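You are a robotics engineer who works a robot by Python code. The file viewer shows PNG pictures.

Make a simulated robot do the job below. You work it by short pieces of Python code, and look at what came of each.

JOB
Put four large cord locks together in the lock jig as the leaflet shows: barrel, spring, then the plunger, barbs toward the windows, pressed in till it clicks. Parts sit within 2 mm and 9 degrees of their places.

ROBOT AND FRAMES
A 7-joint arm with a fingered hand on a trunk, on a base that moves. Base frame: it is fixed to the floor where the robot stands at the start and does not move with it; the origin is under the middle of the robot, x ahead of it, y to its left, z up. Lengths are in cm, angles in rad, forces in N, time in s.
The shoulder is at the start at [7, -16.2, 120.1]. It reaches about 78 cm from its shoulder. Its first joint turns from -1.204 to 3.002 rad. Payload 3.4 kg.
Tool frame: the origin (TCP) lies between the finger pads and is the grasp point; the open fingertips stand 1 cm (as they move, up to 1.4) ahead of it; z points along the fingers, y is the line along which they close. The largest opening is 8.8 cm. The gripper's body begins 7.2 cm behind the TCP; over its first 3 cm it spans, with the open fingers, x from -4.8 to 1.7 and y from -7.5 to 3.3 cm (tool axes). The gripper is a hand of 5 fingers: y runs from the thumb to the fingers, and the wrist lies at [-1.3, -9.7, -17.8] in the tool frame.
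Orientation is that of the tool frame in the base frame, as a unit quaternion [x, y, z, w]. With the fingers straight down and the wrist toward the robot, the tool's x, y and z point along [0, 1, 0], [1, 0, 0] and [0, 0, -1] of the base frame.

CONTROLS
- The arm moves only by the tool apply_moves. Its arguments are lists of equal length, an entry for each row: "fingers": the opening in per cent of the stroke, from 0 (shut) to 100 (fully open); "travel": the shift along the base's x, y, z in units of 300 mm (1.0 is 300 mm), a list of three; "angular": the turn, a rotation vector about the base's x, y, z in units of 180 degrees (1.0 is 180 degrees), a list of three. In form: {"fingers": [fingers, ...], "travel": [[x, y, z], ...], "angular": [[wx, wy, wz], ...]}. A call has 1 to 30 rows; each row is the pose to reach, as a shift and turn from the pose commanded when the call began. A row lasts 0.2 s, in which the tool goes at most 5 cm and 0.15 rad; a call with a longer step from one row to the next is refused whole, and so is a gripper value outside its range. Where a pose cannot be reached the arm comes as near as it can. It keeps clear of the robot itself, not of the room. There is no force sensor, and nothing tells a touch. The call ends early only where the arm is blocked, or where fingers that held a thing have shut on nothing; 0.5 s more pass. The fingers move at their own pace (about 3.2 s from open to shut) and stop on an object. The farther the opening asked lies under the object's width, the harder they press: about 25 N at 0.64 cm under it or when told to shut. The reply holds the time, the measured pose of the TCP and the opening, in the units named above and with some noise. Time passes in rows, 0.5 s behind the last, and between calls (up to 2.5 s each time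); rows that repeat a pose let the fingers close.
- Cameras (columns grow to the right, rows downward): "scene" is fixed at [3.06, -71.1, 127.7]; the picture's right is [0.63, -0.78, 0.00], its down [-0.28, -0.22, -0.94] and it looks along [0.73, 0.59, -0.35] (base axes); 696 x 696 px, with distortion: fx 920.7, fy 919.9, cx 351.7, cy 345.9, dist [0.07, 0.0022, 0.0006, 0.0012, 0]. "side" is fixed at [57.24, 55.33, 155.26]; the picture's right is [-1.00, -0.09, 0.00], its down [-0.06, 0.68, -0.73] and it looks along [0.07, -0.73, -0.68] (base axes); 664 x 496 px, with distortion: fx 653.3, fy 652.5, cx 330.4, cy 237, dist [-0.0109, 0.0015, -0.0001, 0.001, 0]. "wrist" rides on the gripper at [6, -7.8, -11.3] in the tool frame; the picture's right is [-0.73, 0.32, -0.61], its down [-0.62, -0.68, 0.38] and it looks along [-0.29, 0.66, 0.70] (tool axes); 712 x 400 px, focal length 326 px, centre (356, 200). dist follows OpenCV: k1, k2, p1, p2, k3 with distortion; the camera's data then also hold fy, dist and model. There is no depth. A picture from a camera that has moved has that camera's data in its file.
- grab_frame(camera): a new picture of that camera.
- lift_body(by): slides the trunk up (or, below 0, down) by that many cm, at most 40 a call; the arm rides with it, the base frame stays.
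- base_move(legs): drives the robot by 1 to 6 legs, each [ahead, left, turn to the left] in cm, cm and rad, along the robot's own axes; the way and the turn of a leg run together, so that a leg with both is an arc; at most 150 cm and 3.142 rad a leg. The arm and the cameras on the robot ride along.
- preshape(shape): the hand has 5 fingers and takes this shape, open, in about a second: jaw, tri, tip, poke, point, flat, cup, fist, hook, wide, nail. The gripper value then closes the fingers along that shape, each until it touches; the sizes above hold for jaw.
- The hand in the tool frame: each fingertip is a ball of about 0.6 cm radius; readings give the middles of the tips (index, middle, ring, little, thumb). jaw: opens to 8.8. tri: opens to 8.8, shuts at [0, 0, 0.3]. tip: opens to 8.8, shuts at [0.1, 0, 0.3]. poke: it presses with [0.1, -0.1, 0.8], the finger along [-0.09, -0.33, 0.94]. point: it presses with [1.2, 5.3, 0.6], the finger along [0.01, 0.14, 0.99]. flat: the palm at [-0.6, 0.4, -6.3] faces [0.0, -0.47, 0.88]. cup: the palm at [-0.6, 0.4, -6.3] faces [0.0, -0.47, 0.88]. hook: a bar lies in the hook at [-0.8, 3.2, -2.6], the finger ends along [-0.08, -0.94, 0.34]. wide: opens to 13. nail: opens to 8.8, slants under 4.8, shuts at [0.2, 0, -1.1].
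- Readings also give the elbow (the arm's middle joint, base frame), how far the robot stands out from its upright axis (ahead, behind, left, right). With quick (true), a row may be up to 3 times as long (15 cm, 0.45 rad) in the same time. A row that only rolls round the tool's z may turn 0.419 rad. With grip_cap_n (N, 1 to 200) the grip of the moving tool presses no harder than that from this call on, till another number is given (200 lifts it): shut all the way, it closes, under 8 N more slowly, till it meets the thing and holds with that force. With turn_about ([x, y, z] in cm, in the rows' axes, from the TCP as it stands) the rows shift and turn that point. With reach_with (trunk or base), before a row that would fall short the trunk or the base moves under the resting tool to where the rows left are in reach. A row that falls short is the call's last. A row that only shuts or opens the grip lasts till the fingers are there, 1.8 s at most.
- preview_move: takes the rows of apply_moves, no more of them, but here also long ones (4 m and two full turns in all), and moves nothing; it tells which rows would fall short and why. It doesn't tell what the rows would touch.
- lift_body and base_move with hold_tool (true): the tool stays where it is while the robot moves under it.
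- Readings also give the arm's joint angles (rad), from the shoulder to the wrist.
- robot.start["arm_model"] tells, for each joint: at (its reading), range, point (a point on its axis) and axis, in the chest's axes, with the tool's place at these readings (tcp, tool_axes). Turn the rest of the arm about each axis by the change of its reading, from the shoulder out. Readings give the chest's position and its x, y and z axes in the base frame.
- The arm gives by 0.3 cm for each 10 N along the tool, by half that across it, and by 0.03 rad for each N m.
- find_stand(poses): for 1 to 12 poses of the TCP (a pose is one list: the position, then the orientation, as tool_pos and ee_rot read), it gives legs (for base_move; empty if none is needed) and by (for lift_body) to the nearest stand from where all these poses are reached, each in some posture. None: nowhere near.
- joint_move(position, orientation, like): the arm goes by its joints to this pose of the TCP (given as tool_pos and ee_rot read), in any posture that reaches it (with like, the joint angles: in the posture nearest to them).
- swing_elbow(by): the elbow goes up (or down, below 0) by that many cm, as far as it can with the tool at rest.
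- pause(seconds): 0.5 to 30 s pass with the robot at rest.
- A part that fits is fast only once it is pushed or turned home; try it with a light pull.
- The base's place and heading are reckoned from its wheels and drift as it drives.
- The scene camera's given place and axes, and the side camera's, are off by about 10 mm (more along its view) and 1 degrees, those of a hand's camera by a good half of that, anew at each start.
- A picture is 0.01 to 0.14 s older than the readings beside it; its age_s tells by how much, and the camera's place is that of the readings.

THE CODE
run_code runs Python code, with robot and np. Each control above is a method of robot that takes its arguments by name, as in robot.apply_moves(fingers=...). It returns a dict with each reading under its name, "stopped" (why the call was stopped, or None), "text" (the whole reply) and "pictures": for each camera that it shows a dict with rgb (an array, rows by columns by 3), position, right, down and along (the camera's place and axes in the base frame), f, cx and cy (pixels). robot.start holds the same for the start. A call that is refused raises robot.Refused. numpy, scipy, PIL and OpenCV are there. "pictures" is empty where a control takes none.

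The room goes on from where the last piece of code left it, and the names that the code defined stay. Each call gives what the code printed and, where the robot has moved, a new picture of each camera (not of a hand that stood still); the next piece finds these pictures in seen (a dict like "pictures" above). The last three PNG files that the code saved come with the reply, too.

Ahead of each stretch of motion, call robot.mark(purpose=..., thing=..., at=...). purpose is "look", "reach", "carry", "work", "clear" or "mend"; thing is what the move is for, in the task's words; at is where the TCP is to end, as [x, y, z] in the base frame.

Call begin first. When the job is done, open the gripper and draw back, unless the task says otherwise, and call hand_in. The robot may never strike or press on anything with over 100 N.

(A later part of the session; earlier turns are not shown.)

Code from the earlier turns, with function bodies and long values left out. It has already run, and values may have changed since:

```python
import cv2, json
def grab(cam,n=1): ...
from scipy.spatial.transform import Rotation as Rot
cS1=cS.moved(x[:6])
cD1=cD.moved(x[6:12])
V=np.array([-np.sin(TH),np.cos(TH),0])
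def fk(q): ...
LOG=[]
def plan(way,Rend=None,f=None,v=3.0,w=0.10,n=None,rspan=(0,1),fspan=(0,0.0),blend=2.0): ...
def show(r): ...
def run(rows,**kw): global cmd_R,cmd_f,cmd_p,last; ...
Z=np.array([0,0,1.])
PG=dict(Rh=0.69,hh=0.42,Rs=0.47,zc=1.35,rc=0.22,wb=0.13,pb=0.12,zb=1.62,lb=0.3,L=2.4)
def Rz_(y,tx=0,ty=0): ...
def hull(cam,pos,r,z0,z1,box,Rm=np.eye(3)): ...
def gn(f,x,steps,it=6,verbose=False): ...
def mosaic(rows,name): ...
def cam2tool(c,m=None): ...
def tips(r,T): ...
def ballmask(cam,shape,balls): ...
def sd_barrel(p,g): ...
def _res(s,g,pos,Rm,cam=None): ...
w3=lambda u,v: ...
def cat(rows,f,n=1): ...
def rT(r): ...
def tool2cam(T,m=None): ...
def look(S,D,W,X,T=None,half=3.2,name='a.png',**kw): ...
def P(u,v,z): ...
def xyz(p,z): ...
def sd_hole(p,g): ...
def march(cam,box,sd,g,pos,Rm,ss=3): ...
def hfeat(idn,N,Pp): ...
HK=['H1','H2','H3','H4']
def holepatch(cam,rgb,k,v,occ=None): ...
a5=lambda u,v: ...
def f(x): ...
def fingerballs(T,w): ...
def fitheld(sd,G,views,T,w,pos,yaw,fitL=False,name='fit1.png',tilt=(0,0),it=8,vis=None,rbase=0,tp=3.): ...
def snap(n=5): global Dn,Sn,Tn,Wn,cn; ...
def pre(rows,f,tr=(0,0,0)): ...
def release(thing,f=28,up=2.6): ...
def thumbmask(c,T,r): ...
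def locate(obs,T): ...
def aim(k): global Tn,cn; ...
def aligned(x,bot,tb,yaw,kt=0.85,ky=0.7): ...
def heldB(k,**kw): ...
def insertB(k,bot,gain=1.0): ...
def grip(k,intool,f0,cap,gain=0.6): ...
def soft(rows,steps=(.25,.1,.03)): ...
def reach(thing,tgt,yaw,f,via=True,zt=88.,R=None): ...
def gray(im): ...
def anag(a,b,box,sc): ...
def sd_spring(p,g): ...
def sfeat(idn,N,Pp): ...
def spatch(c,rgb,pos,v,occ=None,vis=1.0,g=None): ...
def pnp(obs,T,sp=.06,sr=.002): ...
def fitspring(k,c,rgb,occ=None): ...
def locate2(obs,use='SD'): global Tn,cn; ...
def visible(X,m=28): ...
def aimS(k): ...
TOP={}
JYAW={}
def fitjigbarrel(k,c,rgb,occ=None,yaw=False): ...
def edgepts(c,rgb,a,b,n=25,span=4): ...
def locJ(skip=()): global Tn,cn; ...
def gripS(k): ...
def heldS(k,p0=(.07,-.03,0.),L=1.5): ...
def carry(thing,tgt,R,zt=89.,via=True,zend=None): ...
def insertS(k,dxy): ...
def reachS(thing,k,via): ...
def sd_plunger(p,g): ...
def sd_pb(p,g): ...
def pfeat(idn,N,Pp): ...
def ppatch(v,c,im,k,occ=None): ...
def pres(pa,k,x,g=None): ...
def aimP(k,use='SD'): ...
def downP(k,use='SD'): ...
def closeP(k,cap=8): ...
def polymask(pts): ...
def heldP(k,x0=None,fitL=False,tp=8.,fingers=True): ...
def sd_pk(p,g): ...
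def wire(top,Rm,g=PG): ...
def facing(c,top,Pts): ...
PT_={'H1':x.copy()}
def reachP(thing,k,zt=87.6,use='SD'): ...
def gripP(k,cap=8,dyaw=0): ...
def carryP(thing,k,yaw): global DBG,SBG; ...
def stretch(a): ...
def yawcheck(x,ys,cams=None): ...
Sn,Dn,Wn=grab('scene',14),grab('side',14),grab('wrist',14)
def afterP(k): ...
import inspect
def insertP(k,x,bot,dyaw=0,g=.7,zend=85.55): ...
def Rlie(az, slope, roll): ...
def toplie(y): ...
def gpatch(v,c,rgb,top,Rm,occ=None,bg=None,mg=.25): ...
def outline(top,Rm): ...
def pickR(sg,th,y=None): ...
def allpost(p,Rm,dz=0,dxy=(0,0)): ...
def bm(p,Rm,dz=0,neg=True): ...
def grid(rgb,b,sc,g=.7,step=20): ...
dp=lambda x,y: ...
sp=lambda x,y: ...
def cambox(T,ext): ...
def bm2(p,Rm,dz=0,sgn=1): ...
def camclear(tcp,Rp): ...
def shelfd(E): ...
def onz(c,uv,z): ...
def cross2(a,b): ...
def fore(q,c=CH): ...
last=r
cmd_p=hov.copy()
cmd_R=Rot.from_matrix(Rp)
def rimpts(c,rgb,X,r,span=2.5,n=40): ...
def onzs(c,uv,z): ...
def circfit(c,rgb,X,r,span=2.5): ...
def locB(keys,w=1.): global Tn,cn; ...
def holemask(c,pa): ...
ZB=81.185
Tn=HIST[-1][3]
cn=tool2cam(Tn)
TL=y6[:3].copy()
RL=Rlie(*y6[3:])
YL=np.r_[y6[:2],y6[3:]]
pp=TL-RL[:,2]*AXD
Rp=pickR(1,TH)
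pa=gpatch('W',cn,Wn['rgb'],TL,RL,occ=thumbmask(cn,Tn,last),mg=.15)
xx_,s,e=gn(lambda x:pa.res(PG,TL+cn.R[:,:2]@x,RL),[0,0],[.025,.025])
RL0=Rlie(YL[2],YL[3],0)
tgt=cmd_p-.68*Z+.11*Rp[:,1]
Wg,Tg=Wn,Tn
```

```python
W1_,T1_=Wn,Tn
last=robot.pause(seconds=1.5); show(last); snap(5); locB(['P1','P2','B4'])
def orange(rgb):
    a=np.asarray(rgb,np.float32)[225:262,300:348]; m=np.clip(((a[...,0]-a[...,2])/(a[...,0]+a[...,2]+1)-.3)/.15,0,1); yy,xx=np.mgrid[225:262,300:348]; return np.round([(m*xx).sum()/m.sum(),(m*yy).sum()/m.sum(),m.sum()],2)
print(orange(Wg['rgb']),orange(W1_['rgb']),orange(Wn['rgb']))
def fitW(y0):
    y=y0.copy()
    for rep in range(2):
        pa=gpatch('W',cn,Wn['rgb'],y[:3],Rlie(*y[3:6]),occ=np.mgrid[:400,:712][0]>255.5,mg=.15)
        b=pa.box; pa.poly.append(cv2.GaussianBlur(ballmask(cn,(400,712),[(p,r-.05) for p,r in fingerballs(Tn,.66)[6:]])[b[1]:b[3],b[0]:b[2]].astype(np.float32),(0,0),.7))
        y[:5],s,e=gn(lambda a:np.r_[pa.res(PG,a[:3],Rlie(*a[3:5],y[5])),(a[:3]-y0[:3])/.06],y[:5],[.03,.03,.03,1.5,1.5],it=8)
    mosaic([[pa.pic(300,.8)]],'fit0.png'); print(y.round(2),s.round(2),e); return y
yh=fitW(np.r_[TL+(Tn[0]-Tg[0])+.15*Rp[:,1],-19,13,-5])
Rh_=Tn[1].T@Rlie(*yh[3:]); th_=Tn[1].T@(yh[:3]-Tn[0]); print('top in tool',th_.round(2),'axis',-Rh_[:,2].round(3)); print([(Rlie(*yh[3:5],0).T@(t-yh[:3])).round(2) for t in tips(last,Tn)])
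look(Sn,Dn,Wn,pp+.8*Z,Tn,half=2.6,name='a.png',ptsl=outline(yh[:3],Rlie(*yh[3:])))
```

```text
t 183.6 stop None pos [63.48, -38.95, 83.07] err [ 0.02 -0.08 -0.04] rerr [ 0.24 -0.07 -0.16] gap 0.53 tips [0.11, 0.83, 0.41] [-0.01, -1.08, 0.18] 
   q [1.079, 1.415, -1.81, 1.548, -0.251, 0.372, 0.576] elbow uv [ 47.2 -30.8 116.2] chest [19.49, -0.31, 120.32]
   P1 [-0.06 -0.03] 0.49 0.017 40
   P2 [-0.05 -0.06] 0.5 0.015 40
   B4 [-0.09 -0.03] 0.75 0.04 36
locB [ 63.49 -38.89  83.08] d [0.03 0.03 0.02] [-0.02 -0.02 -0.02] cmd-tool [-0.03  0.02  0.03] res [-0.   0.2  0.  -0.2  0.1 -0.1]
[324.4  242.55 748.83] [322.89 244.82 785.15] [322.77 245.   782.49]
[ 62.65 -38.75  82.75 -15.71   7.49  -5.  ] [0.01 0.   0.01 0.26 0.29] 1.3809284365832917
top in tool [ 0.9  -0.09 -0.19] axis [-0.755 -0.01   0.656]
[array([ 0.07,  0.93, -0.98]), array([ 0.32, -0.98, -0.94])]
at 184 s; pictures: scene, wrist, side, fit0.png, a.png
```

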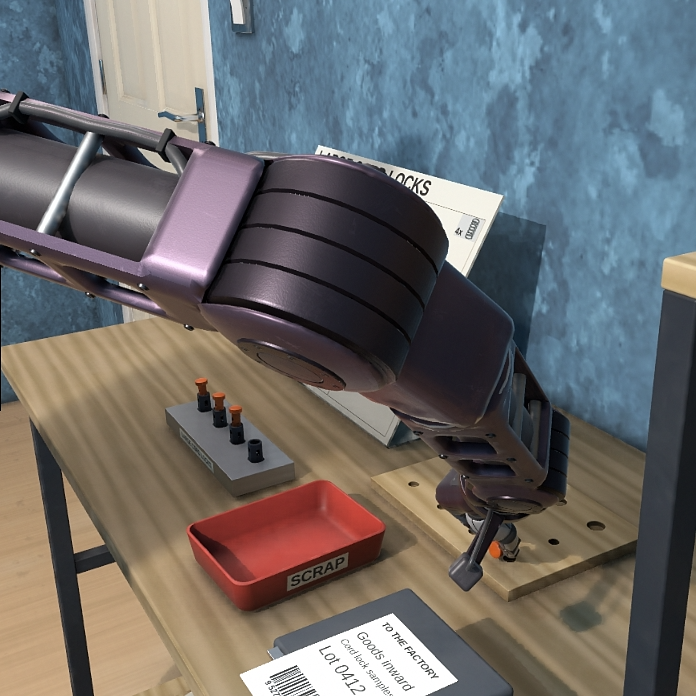

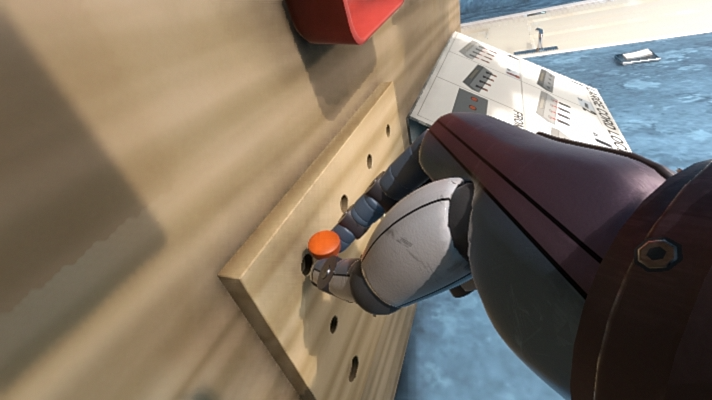

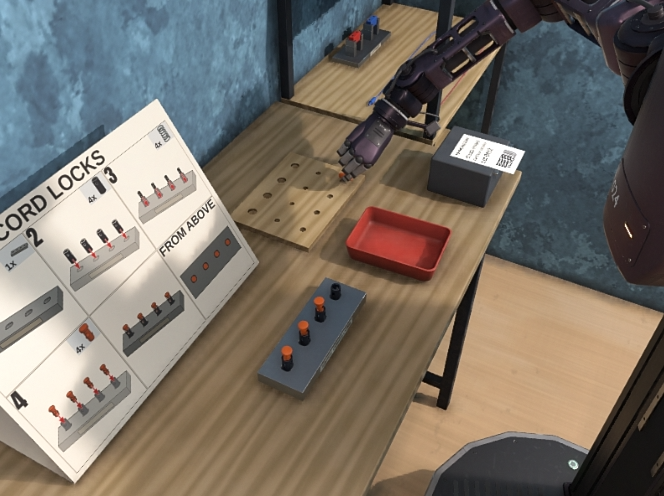

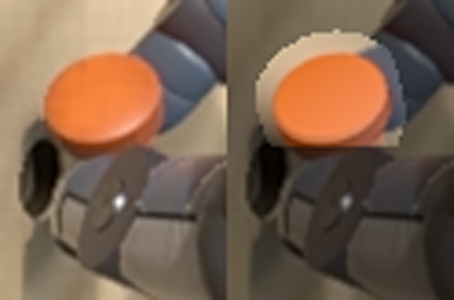

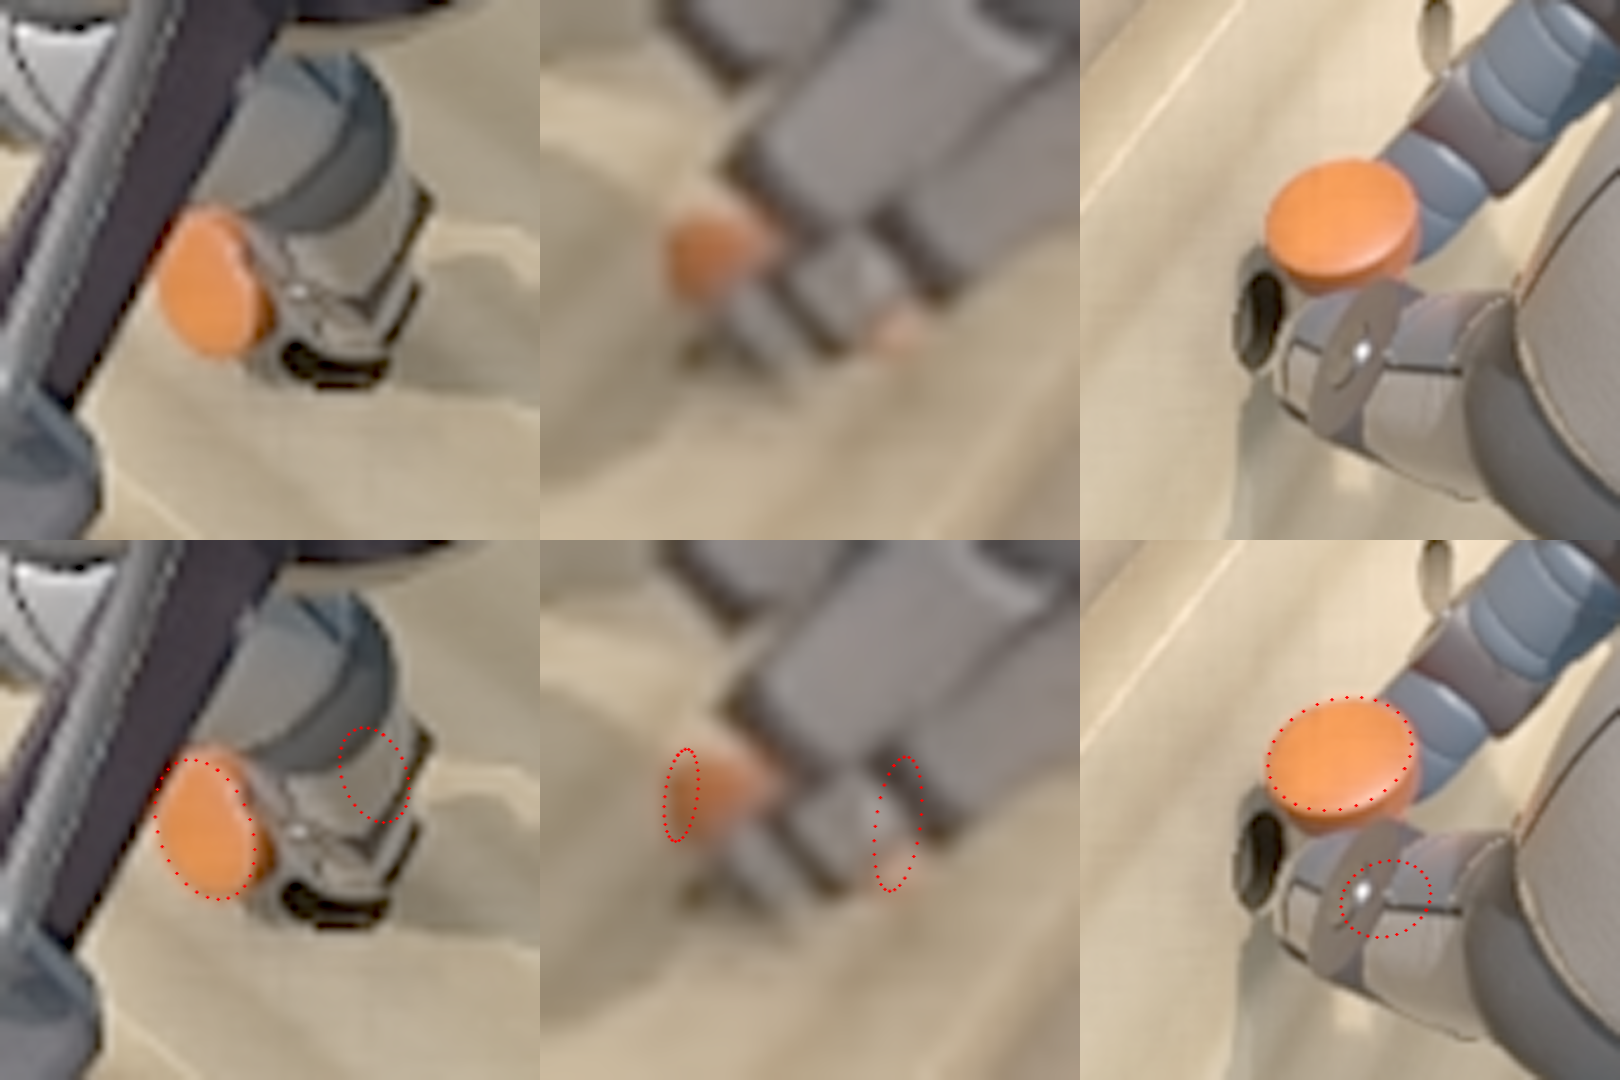

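```python
yh[4]=8.5; yh[5]=-3; Rh_=Tn[1].T@Rlie(*yh[3:])
Rj=Rz_(JYAW['H4']-1)@Rh_.T; print('y az',np.degrees(np.arctan2(Rj[1,1],Rj[0,1])),'z',Rj[:,2].round(2))
tj=TOP['H4']+(2.39+.75)*Z-Rj@th_; b=bm2(tj,Rj); print(tj,b)
def nextP(T,f=None):
    # clearance of modelled finger joints from the third plunger's head
    J=np.array([[.1,2.2,-1.2],[.3,3.1,-3.3],[-.9,2.7,-2.3],[-2.3,2.7,-2.6],[-3.8,2.4,-3.6],[-.9,.4,-2.4],[-2.3,.3,-3]])@T[1].T+T[0]; return (np.linalg.norm(J-(PT_['H3'][:3]-.2*Z),axis=1)-1.5).round(1)
print(nextP((tj,Rj)),nextP((tj-1.3*Z,Rj)))
rows=soft(plan([xyz(cmd_p,88.3),xyz(tj,88.3)-.6*V,tj+.38*Z],Rot.from_matrix(Rj),None,v=2.4,w=.11,rspan=(0.08,0.88),blend=2.5))
t=robot.preview_move(**rows)['text']; print(len(rows['fingers']),t)
print('cam-box',min(camclear(cmd_p+30*np.array(a),(Rot.from_rotvec(np.pi*np.array(w))*cmd_R).as_matrix()) for a,w in zip(rows['travel'],rows['angular'])))
if t.startswith('every'):
    robot.mark(purpose='carry',thing='fourth plunger',at=tj.round(1).tolist())
    SBG,DBG=Sn,Dn
    r=run(rows); snap(6); print(orange(Wn['rgb']))
    look(Sn,Dn,Wn,TOP['H4']+1.4*Z,Tn,half=3.2,name='a.png',ptsl=outline(Tn[0]+Tn[1]@th_,Tn[1]@Rh_),circ=[(TOP['H4'],.69)])
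```

```text
y az 70.15141787787903 z [-0.7   0.26 -0.67]
[ 63.47358135 -10.20519294  86.54104506] (np.float64(0.18893448037816496), array([ 1.44007482,  0.49901622, -2.35797221,  1.01108024, -0.01674124,  1.22478552,  1.93809775]), array([ 54.16299244, -29.18024468, 114.61141046]))
[1.8 2.9 2.2 2.8 4.4 3.9 4.6] [1.4 2.  1.8 2.8 4.5 3.7 4.6]
26 every row is in reach
fingertips at the last pose, as now bent (base frame): [[63.4, -9.3, 86.4], [67.0, -11.8, 89.1], [68.2, -12.5, 88.5], [69.2, -12.9, 88.0], [63.0, -11.1, 86.4]]
cam-box 2.7272471108962026
t 189.7 stop None pos [63.59, -10.33, 86.54] err [ 0.12 -0.12 -0.  ] rerr [-0.01  0.04  0.07] gap 0.64 tips [0.09, 0.71, 0.32] [-0.04, -1.11, 0.14] 
   q [1.253, 0.592, -1.881, 1.002, -0.45, 1.278, 2.164] elbow uv [ 59.7  -9.9 111. ] chest [19.48, -0.35, 120.3]
[322.27 243.63 634.7 ]
at 190 s; pictures: scene, wrist, side, a.png
```

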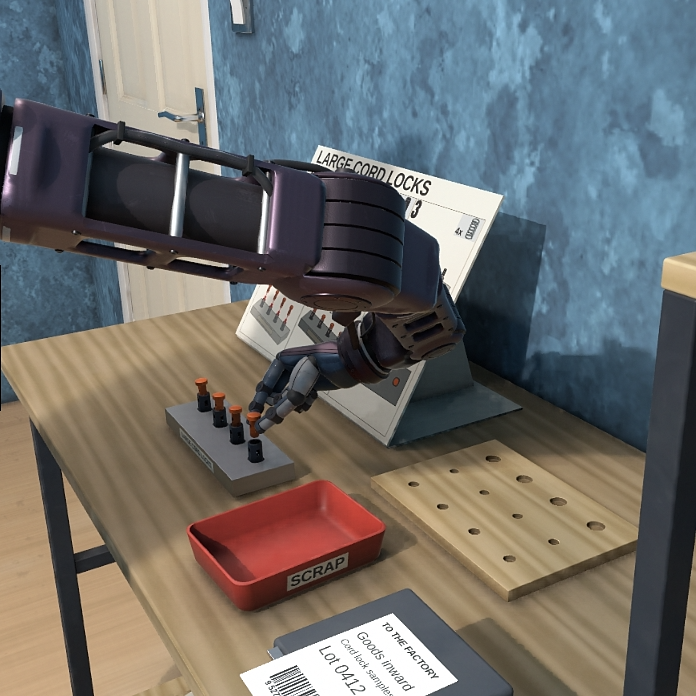

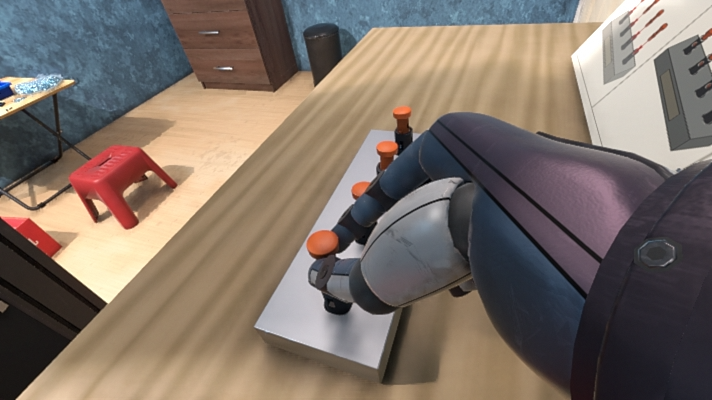

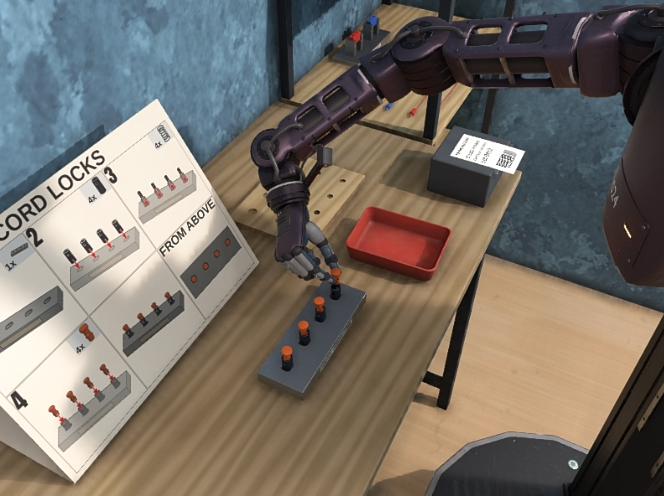

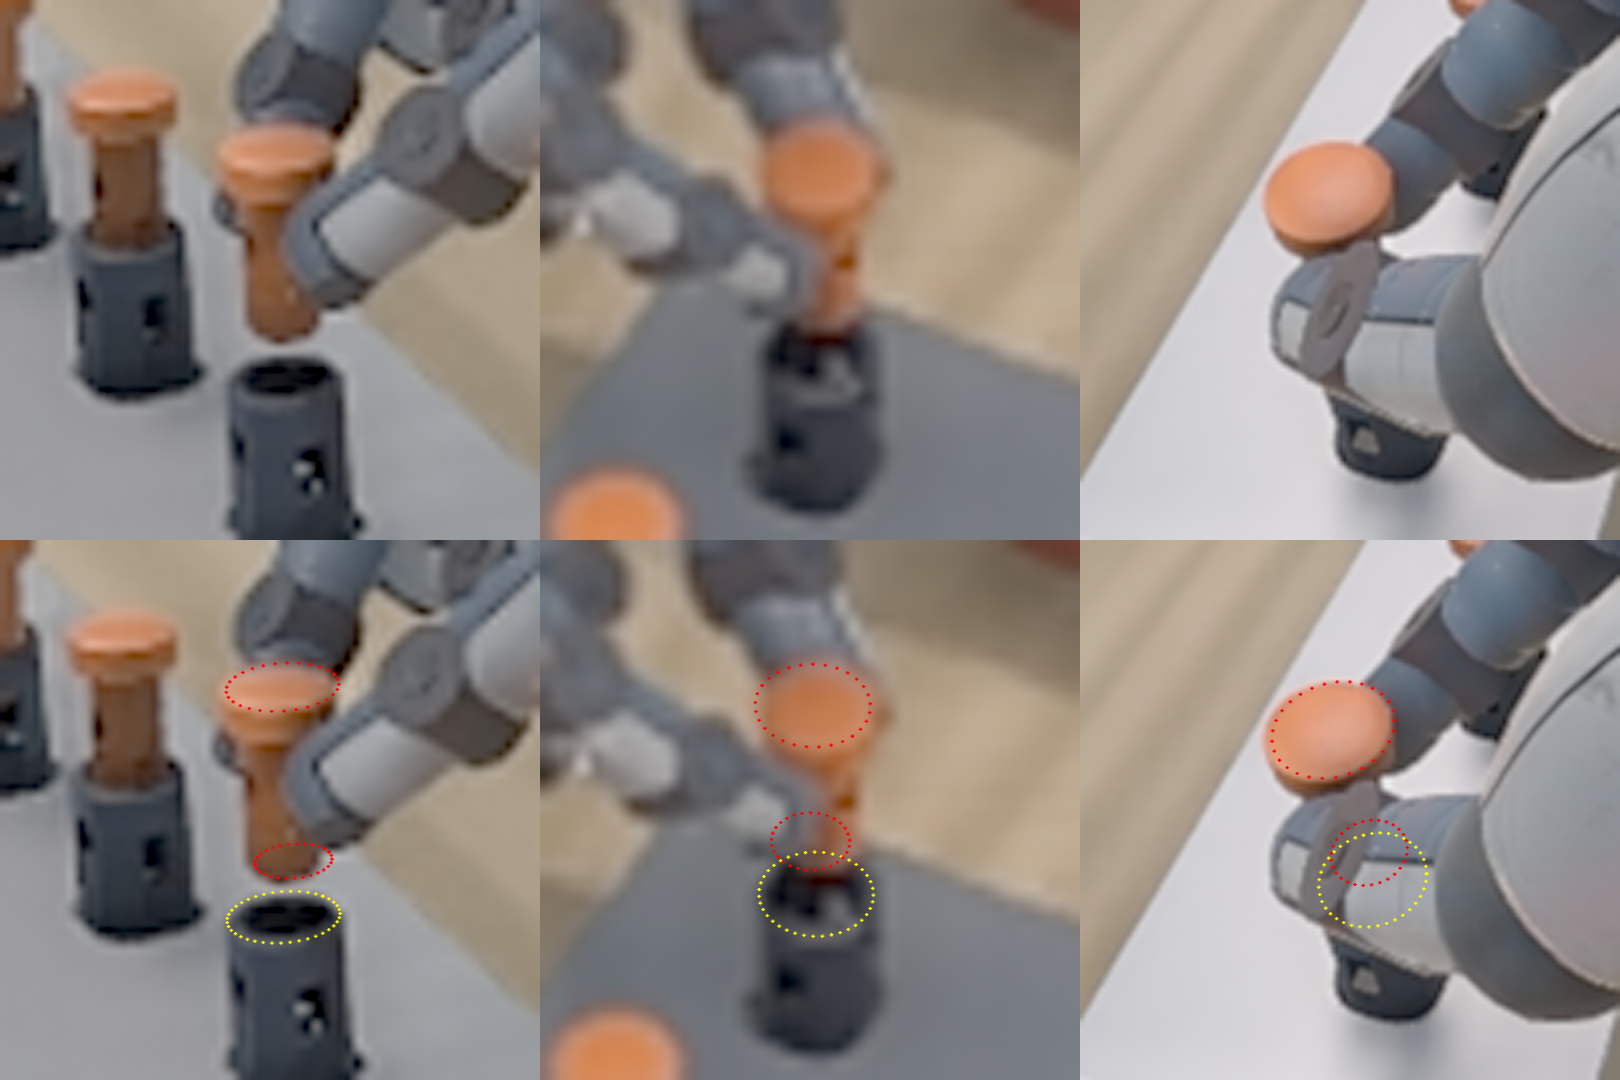

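```python
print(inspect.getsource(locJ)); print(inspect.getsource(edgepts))
Tsave=Tn
try: locJ(skip=['H1','H2','H3','H4'])
except Exception as e: print('err',e)
k='H4'
x,bot=heldP(k,x0=np.r_[Tn[0]+Tn[1]@th_+[-.06,0,0],-23,0,0,PG['L']])
yawcheck(x,(-32,-22,-12)); print('a.png fit1.png')
```

```text
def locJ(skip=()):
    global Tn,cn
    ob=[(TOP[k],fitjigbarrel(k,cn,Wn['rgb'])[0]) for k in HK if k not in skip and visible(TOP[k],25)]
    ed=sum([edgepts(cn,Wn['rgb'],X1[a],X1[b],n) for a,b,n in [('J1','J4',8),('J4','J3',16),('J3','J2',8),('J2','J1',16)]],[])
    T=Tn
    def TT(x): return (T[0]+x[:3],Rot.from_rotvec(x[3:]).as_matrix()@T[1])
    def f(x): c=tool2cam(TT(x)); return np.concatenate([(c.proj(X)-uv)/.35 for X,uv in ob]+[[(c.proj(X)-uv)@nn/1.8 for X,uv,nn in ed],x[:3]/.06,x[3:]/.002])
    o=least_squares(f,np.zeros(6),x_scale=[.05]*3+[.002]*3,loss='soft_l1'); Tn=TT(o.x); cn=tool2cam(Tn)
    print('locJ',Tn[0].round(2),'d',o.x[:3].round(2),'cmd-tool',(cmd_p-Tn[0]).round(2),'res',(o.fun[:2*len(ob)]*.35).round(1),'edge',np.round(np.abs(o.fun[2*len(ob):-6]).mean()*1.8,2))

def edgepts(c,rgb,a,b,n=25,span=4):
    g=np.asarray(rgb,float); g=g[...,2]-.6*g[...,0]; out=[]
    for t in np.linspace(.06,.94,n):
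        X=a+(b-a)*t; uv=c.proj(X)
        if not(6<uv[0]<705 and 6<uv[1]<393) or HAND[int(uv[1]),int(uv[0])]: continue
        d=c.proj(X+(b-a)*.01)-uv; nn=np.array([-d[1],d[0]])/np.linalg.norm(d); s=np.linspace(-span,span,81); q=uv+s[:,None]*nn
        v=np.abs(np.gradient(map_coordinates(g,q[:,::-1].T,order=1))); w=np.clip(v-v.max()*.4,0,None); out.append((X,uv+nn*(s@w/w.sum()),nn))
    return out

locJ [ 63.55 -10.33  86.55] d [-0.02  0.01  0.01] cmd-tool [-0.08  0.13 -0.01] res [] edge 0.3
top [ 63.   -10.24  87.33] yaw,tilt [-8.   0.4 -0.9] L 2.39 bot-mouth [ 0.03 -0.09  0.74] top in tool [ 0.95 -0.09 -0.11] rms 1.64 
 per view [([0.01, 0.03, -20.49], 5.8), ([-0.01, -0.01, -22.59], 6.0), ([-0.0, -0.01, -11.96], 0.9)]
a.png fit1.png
at 190 s; pictures: fit1.png, a.png
```

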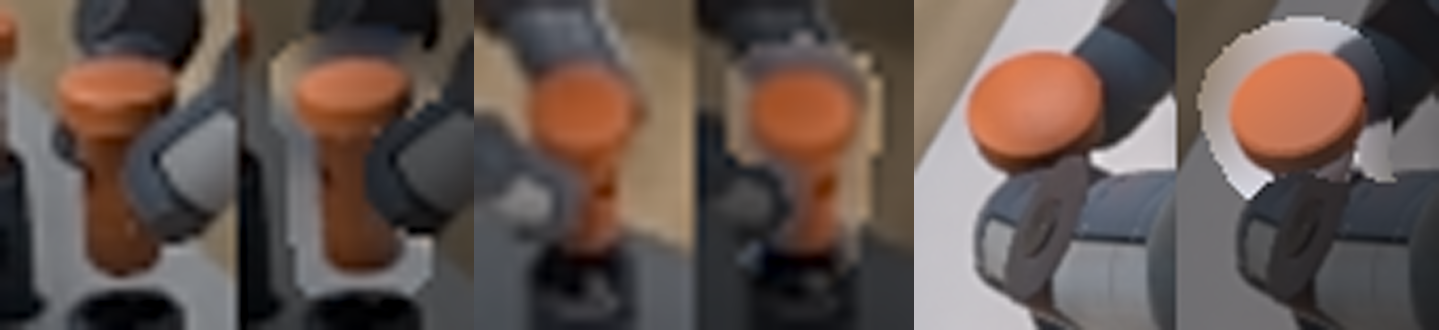

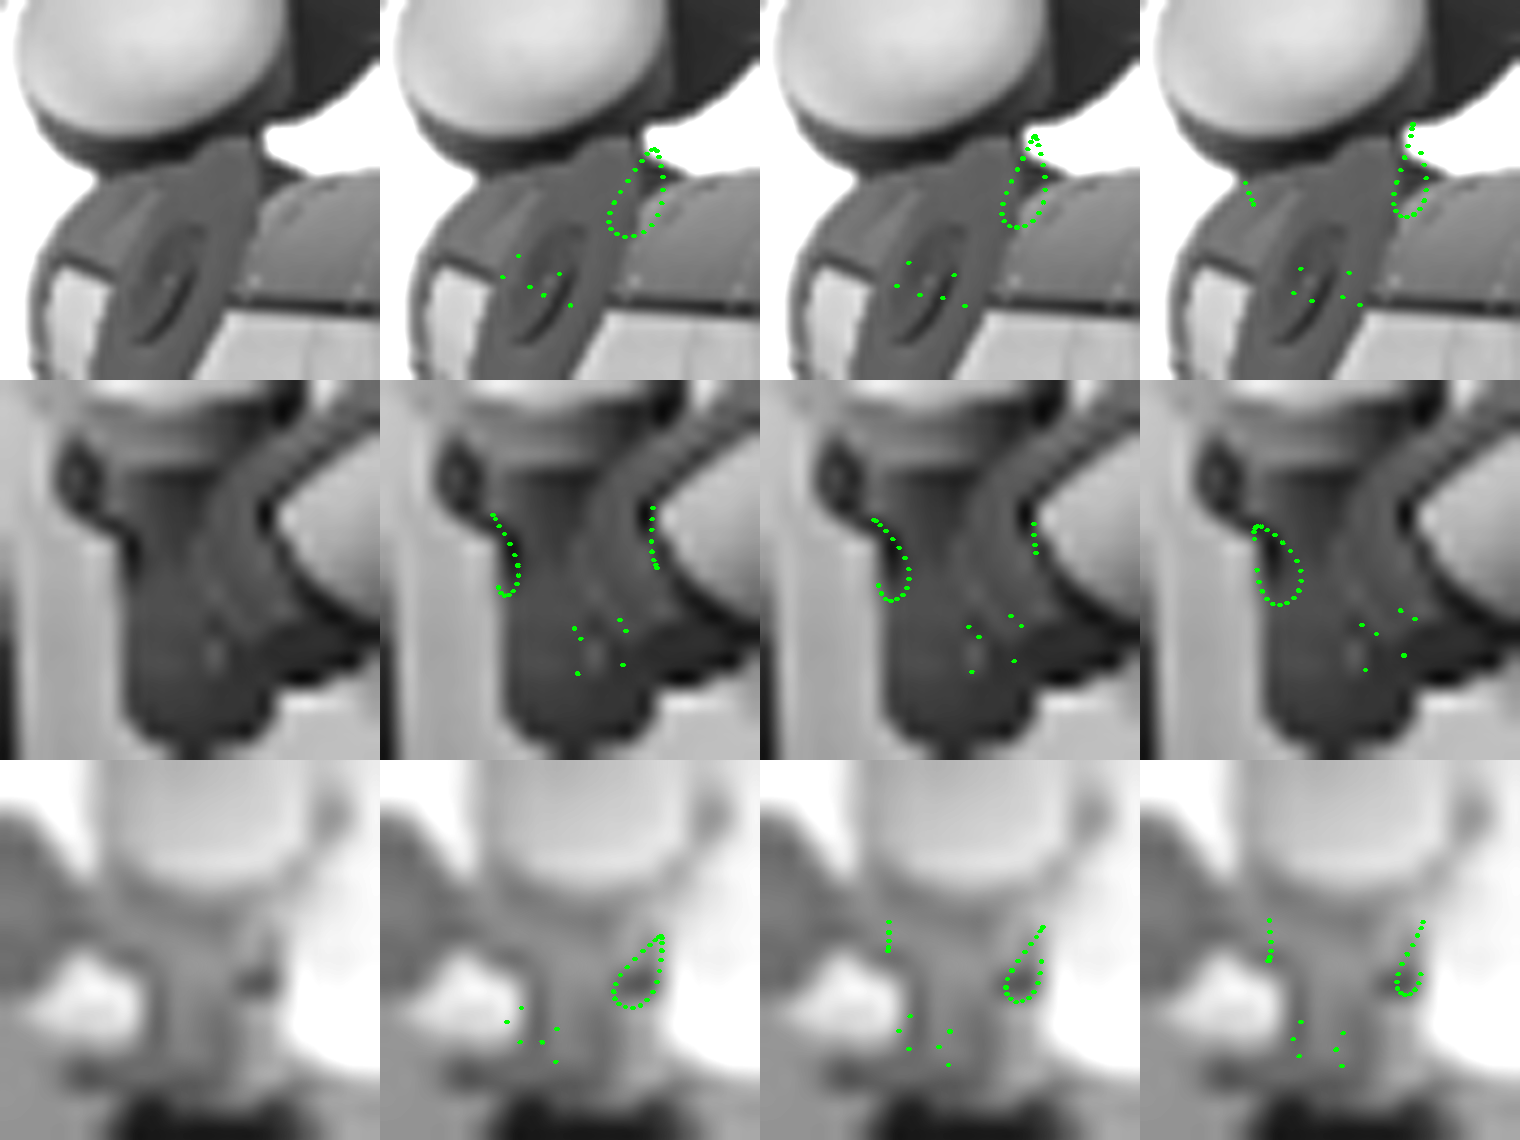

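```python
Sx,Dx=grab('scene',24),grab('side',24)
def sideby(xs,S_,D_,hf=1.0):
    rows=[]
    for c,im in [(cS1,S_),(cD1,D_)]:
        row=[]
        for xx in xs:
            Rm=Rz_(*xx[3:6]); C=xx[:3]-1.4*Rm[:,2]; d=C-c.C; d/=np.linalg.norm(d); e1=np.cross(d,Rm[:,2]); e1/=np.linalg.norm(e1); e2=np.cross(d,e1)
            g=np.linspace(-hf,hf,420); G=C+g[None,:,None]*e1+g[:,None,None]*e2; uv=c.proj(G.reshape(-1,3)).reshape(420,420,2).astype(np.float32)
            a=cv2.remap(np.asarray(im['rgb'],np.float32),uv[...,0],uv[...,1],cv2.INTER_LANCZOS4); ref=np.median(a[170:250,170:230,0]); a=np.ascontiguousarray((np.clip((a/ref-.15)*.75,0,1)*255).astype(np.uint8))
            row.append(a)
        rows.append(row)
    mosaic(rows,'a.png')
sideby([PT_['H1'],PT_['H2'],PT_['H3'],x],Sx,Dx); print('a.png')
```

```text
a.png
at 190 s; pictures: a.png
```

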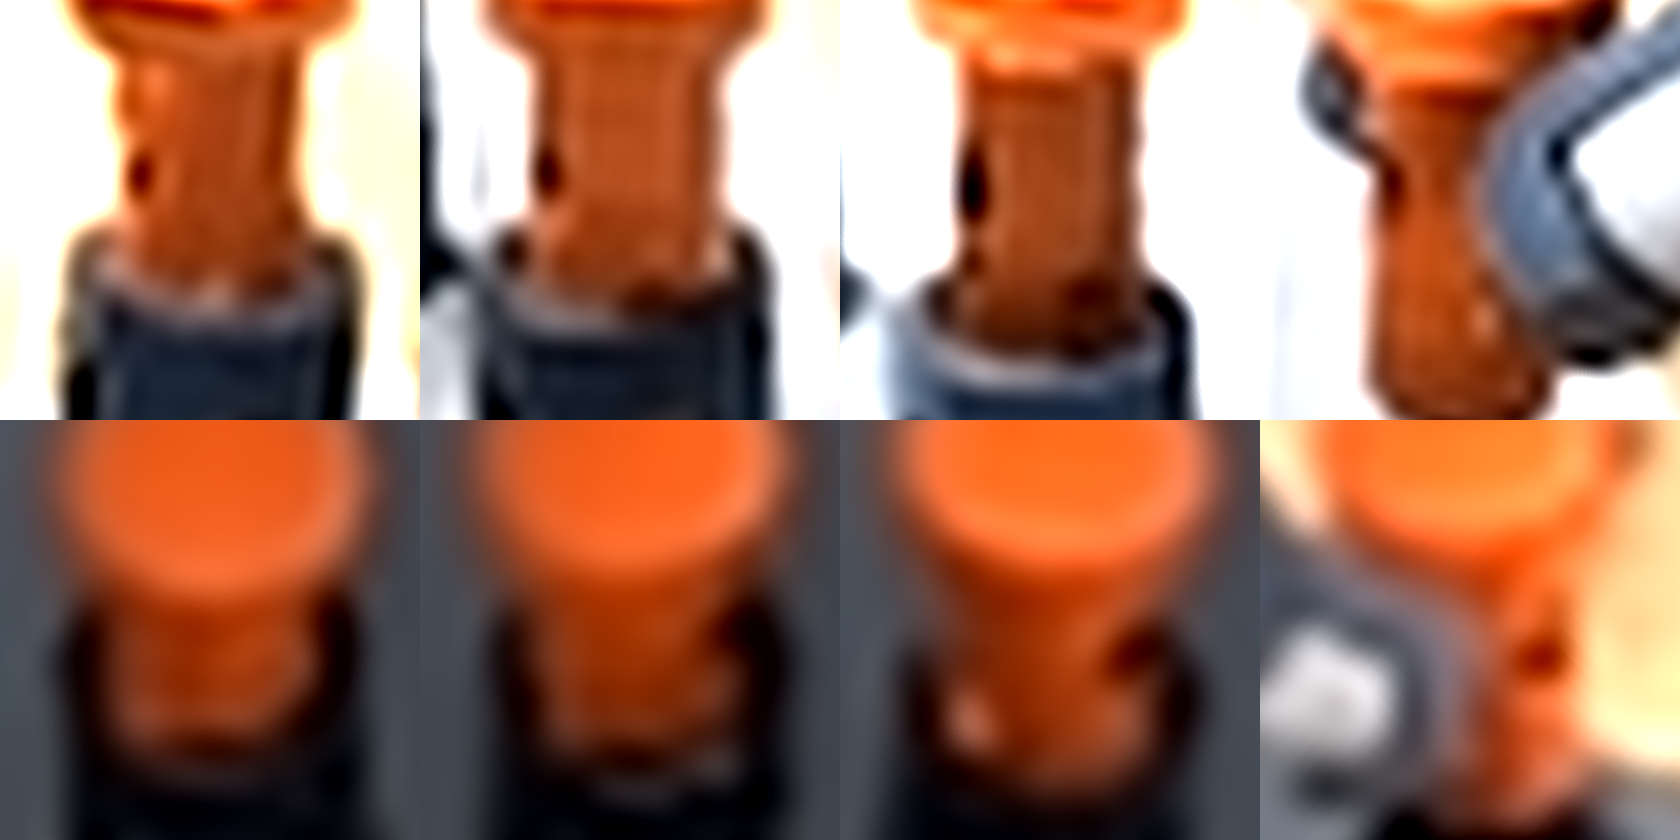

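```python
def heldP4(x0,yaw=-23,tp=4.):
    x=np.array(x0,float); x[3]=yaw; k='H4'
    for rep in range(2):
        ps=[]; Rm=Rz_(*x[3:6]); ti,tt=tips(last,Tn)
        for v,c,im,bg in [('S',cS1,Sn,SBG),('D',cD1,Dn,DBG),('W',cn,Wn,None)]:
            rgb=im['rgb']; H,Wd=rgb.shape[:2]
            ix=[(ti+Tn[1]@[0,.62,-.78]*s,.56) for s in (0,.4,.8,1.2,1.6)]; thb=[(tt+Tn[1]@[0,-.55,-.83]*s,.62) for s in (0,.4,.8,1.2,1.6)]
            fr,bk=(ix,thb) if v=='D' else (thb,ix)
            occ=ballmask(c,(H,Wd),[(p,r+.1) for p,r in fr]); back=ballmask(c,(H,Wd),bk)
            if v=='W': occ=np.mgrid[:400,:712][0]>255.5
            pa=gpatch(v,c,rgb,x[:3],Rm,occ=occ,bg=None if bg is None else bg['rgb'],mg=.28 if v!='W' else .15); b=pa.box
            if x[2]-x[6]<TOP[k][2]+.05 and v!='W': pa.m&=~(hull(c,TOP[k],1.0,0,-3,b)&~hull(c,TOP[k],.5,3,0.03,b))
            pa.poly.append(cv2.GaussianBlur(back[b[1]:b[3],b[0]:b[2]].astype(np.float32),(0,0),.7)); ps.append(pa)
        y,s,e=gn(lambda y:np.concatenate([pa.res(PG,y[:3],Rz_(yaw,*y[3:5]))*w for pa,w in zip(ps,[1,1.2,.45])]+[y[3:5]/tp]),x[[0,1,2,4,5]],[.03,.03,.03,1,1],it=8); x[[0,1,2,4,5]]=y
    Rm=Rz_(*x[3:6]); bot=x[:3]-Rm[:,2]*x[6]; mosaic([[pa.pic(330,.8) for pa in ps]],'fit1.png')
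    print('top',x[:3].round(2),'tilt',x[4:6].round(1),'bot-mouth',(bot-TOP[k]).round(2),'top in tool',(Tn[1].T@(x[:3]-Tn[0])).round(2),'axis',(-Tn[1].T@Rm[:,2]).round(3),'rms',round(e,2))
    return x,bot
x,bot=heldP4(x)
tgt=cmd_p+(TOP['H4']+.22*Z-bot)*[.6,.6,1]
rows=plan([tgt],None,n=4); t=robot.preview_move(**rows)['text']; print(t[:100])
if t.startswith('every'):
    run(rows); snap(8); locJ(skip=HK); x,bot=heldP4(x-[0,0,.5,0,0,0,0])
    look(Sn,Dn,Wn,TOP['H4']+1.*Z,Tn,half=2.2,name='a.png',ptsl=outline(x[:3],Rz_(*x[3:6])),circ=[(TOP['H4'],.69)])
```

```text
top [ 63.   -10.24  87.35] tilt [-0.4  0.1] bot-mouth [-0.01 -0.12  0.77] top in tool [ 0.97 -0.09 -0.13] axis [-0.744 -0.015  0.668] rms 1.22
every row is in reach
fingertips at the last pose, as now bent (base frame): [[63.4, -9.4, 85.9], [6
t 190.8 stop None pos [63.72, -10.14, 86.12] err [ 0.24 -0.01  0.12] rerr [-0.01  0.04  0.07] gap 0.44 tips [0.04, 0.82, 0.45] [0.02, -1.05, 0.2] 
   q [1.243, 0.579, -1.88, 0.979, -0.449, 1.283, 2.155] elbow uv [ 59.7  -9.3 110.4] chest [19.48, -0.34, 120.3]
locJ [ 63.65 -10.19  86.08] d [-0.05 -0.07 -0.02] cmd-tool [-0.17  0.05 -0.08] res [] edge 0.2
top [ 63.1  -10.07  86.84] tilt [ 0.2 -0.9] bot-mouth [0.13 0.07 0.25] top in tool [ 0.94 -0.07 -0.09] axis [-0.752 -0.     0.659] rms 0.99
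at 191 s; pictures: scene, wrist, side, fit1.png, a.png
```

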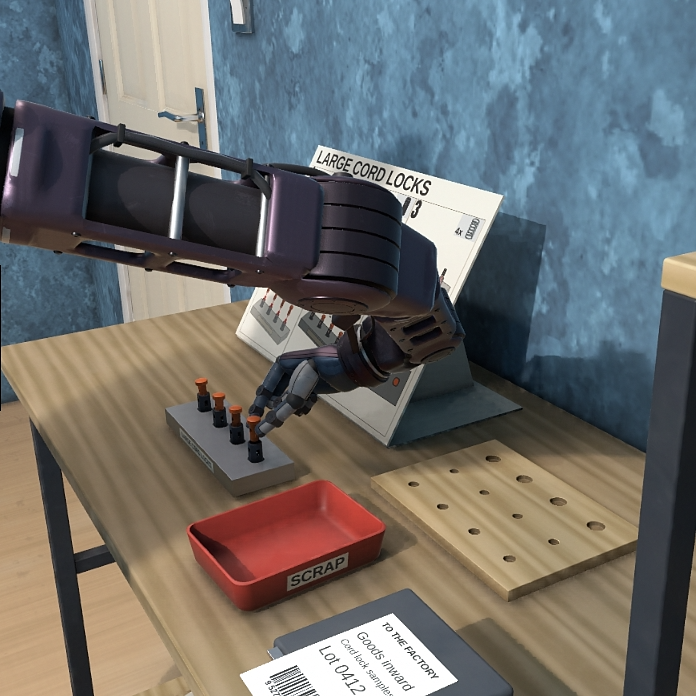

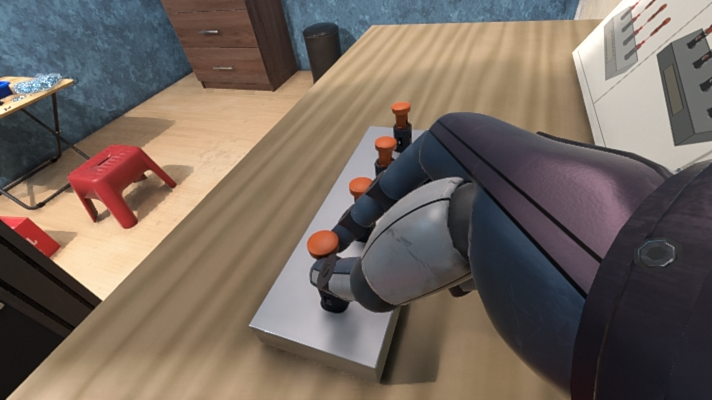

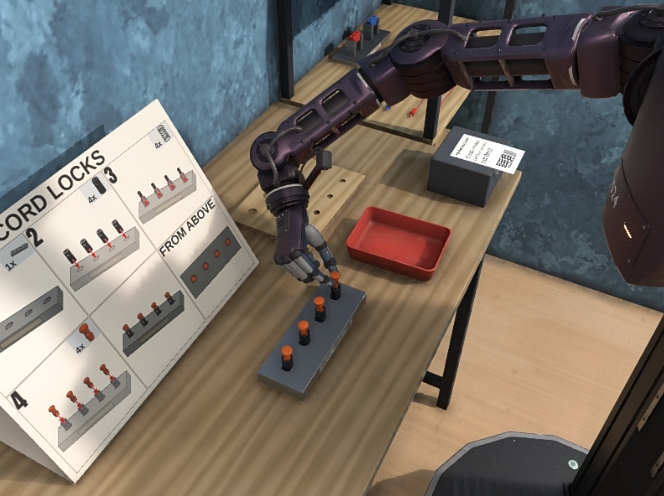

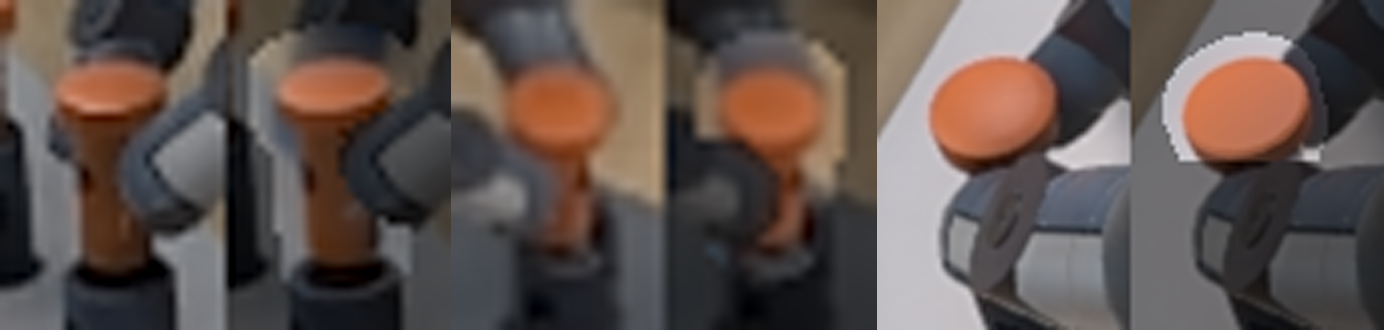

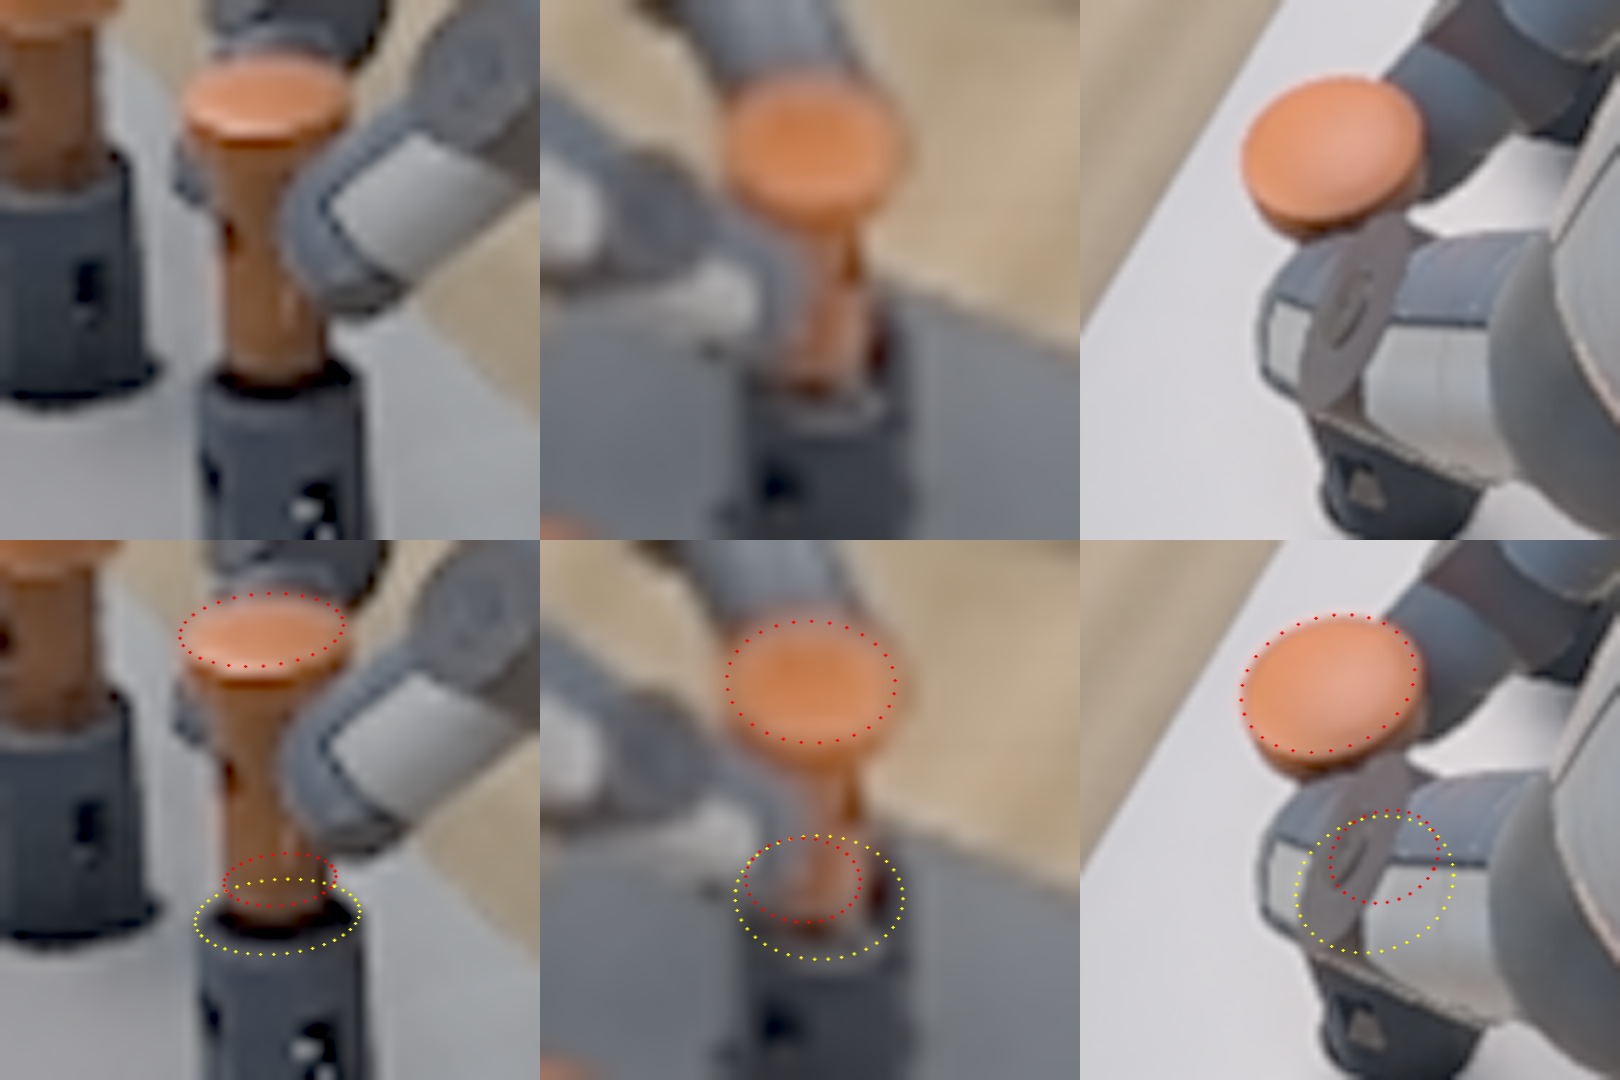

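```python
p0=cmd_p.copy(); dxy=np.array([-.10,-.07,0])
rows=plan([p0+dxy-.12*Z,p0+dxy-.4*Z,p0+dxy+(86.0-x[2])*Z],None,v=.2,blend=.04); t=robot.preview_move(**rows)['text']; print(t[:30])
if t.startswith('every'):
    run(rows); snap(8); locJ(skip=HK); x,bot=heldP4(x+[-.1,-.07,-.8,0,0,0,0],tp=1.5)
    look(Sn,Dn,Wn,TOP['H4']+.6*Z,Tn,half=2.2,name='a.png',ptsl=outline(x[:3],Rz_(*x[3:6])),circ=[(TOP['H4'],.69)])
```

```text
every row is in reach
fingerti
t 192.5 stop None pos [63.41, -10.08, 85.31] err [0.03 0.12 0.15] rerr [-0.01  0.04  0.07] gap 0.58 tips [0.08, 0.64, 0.27] [0.07, -1.0, 0.22] 
   q [1.223, 0.571, -1.878, 0.956, -0.449, 1.285, 2.138] elbow uv [ 59.4  -9.  110.2] chest [19.46, -0.34, 120.3]
locJ [ 63.43 -10.2   85.23] d [ 0.02 -0.06 -0.03] cmd-tool [-0.05 -0.   -0.07] res [] edge 0.17
top [ 62.9  -10.11  86.21] tilt [-0.2 -2. ] bot-mouth [-0.02  0.02 -0.37] top in tool [ 1.08 -0.09 -0.27] axis [-0.765 -0.     0.644] rms 0.94
at 192 s; pictures: scene, wrist, side, fit1.png, a.png
```

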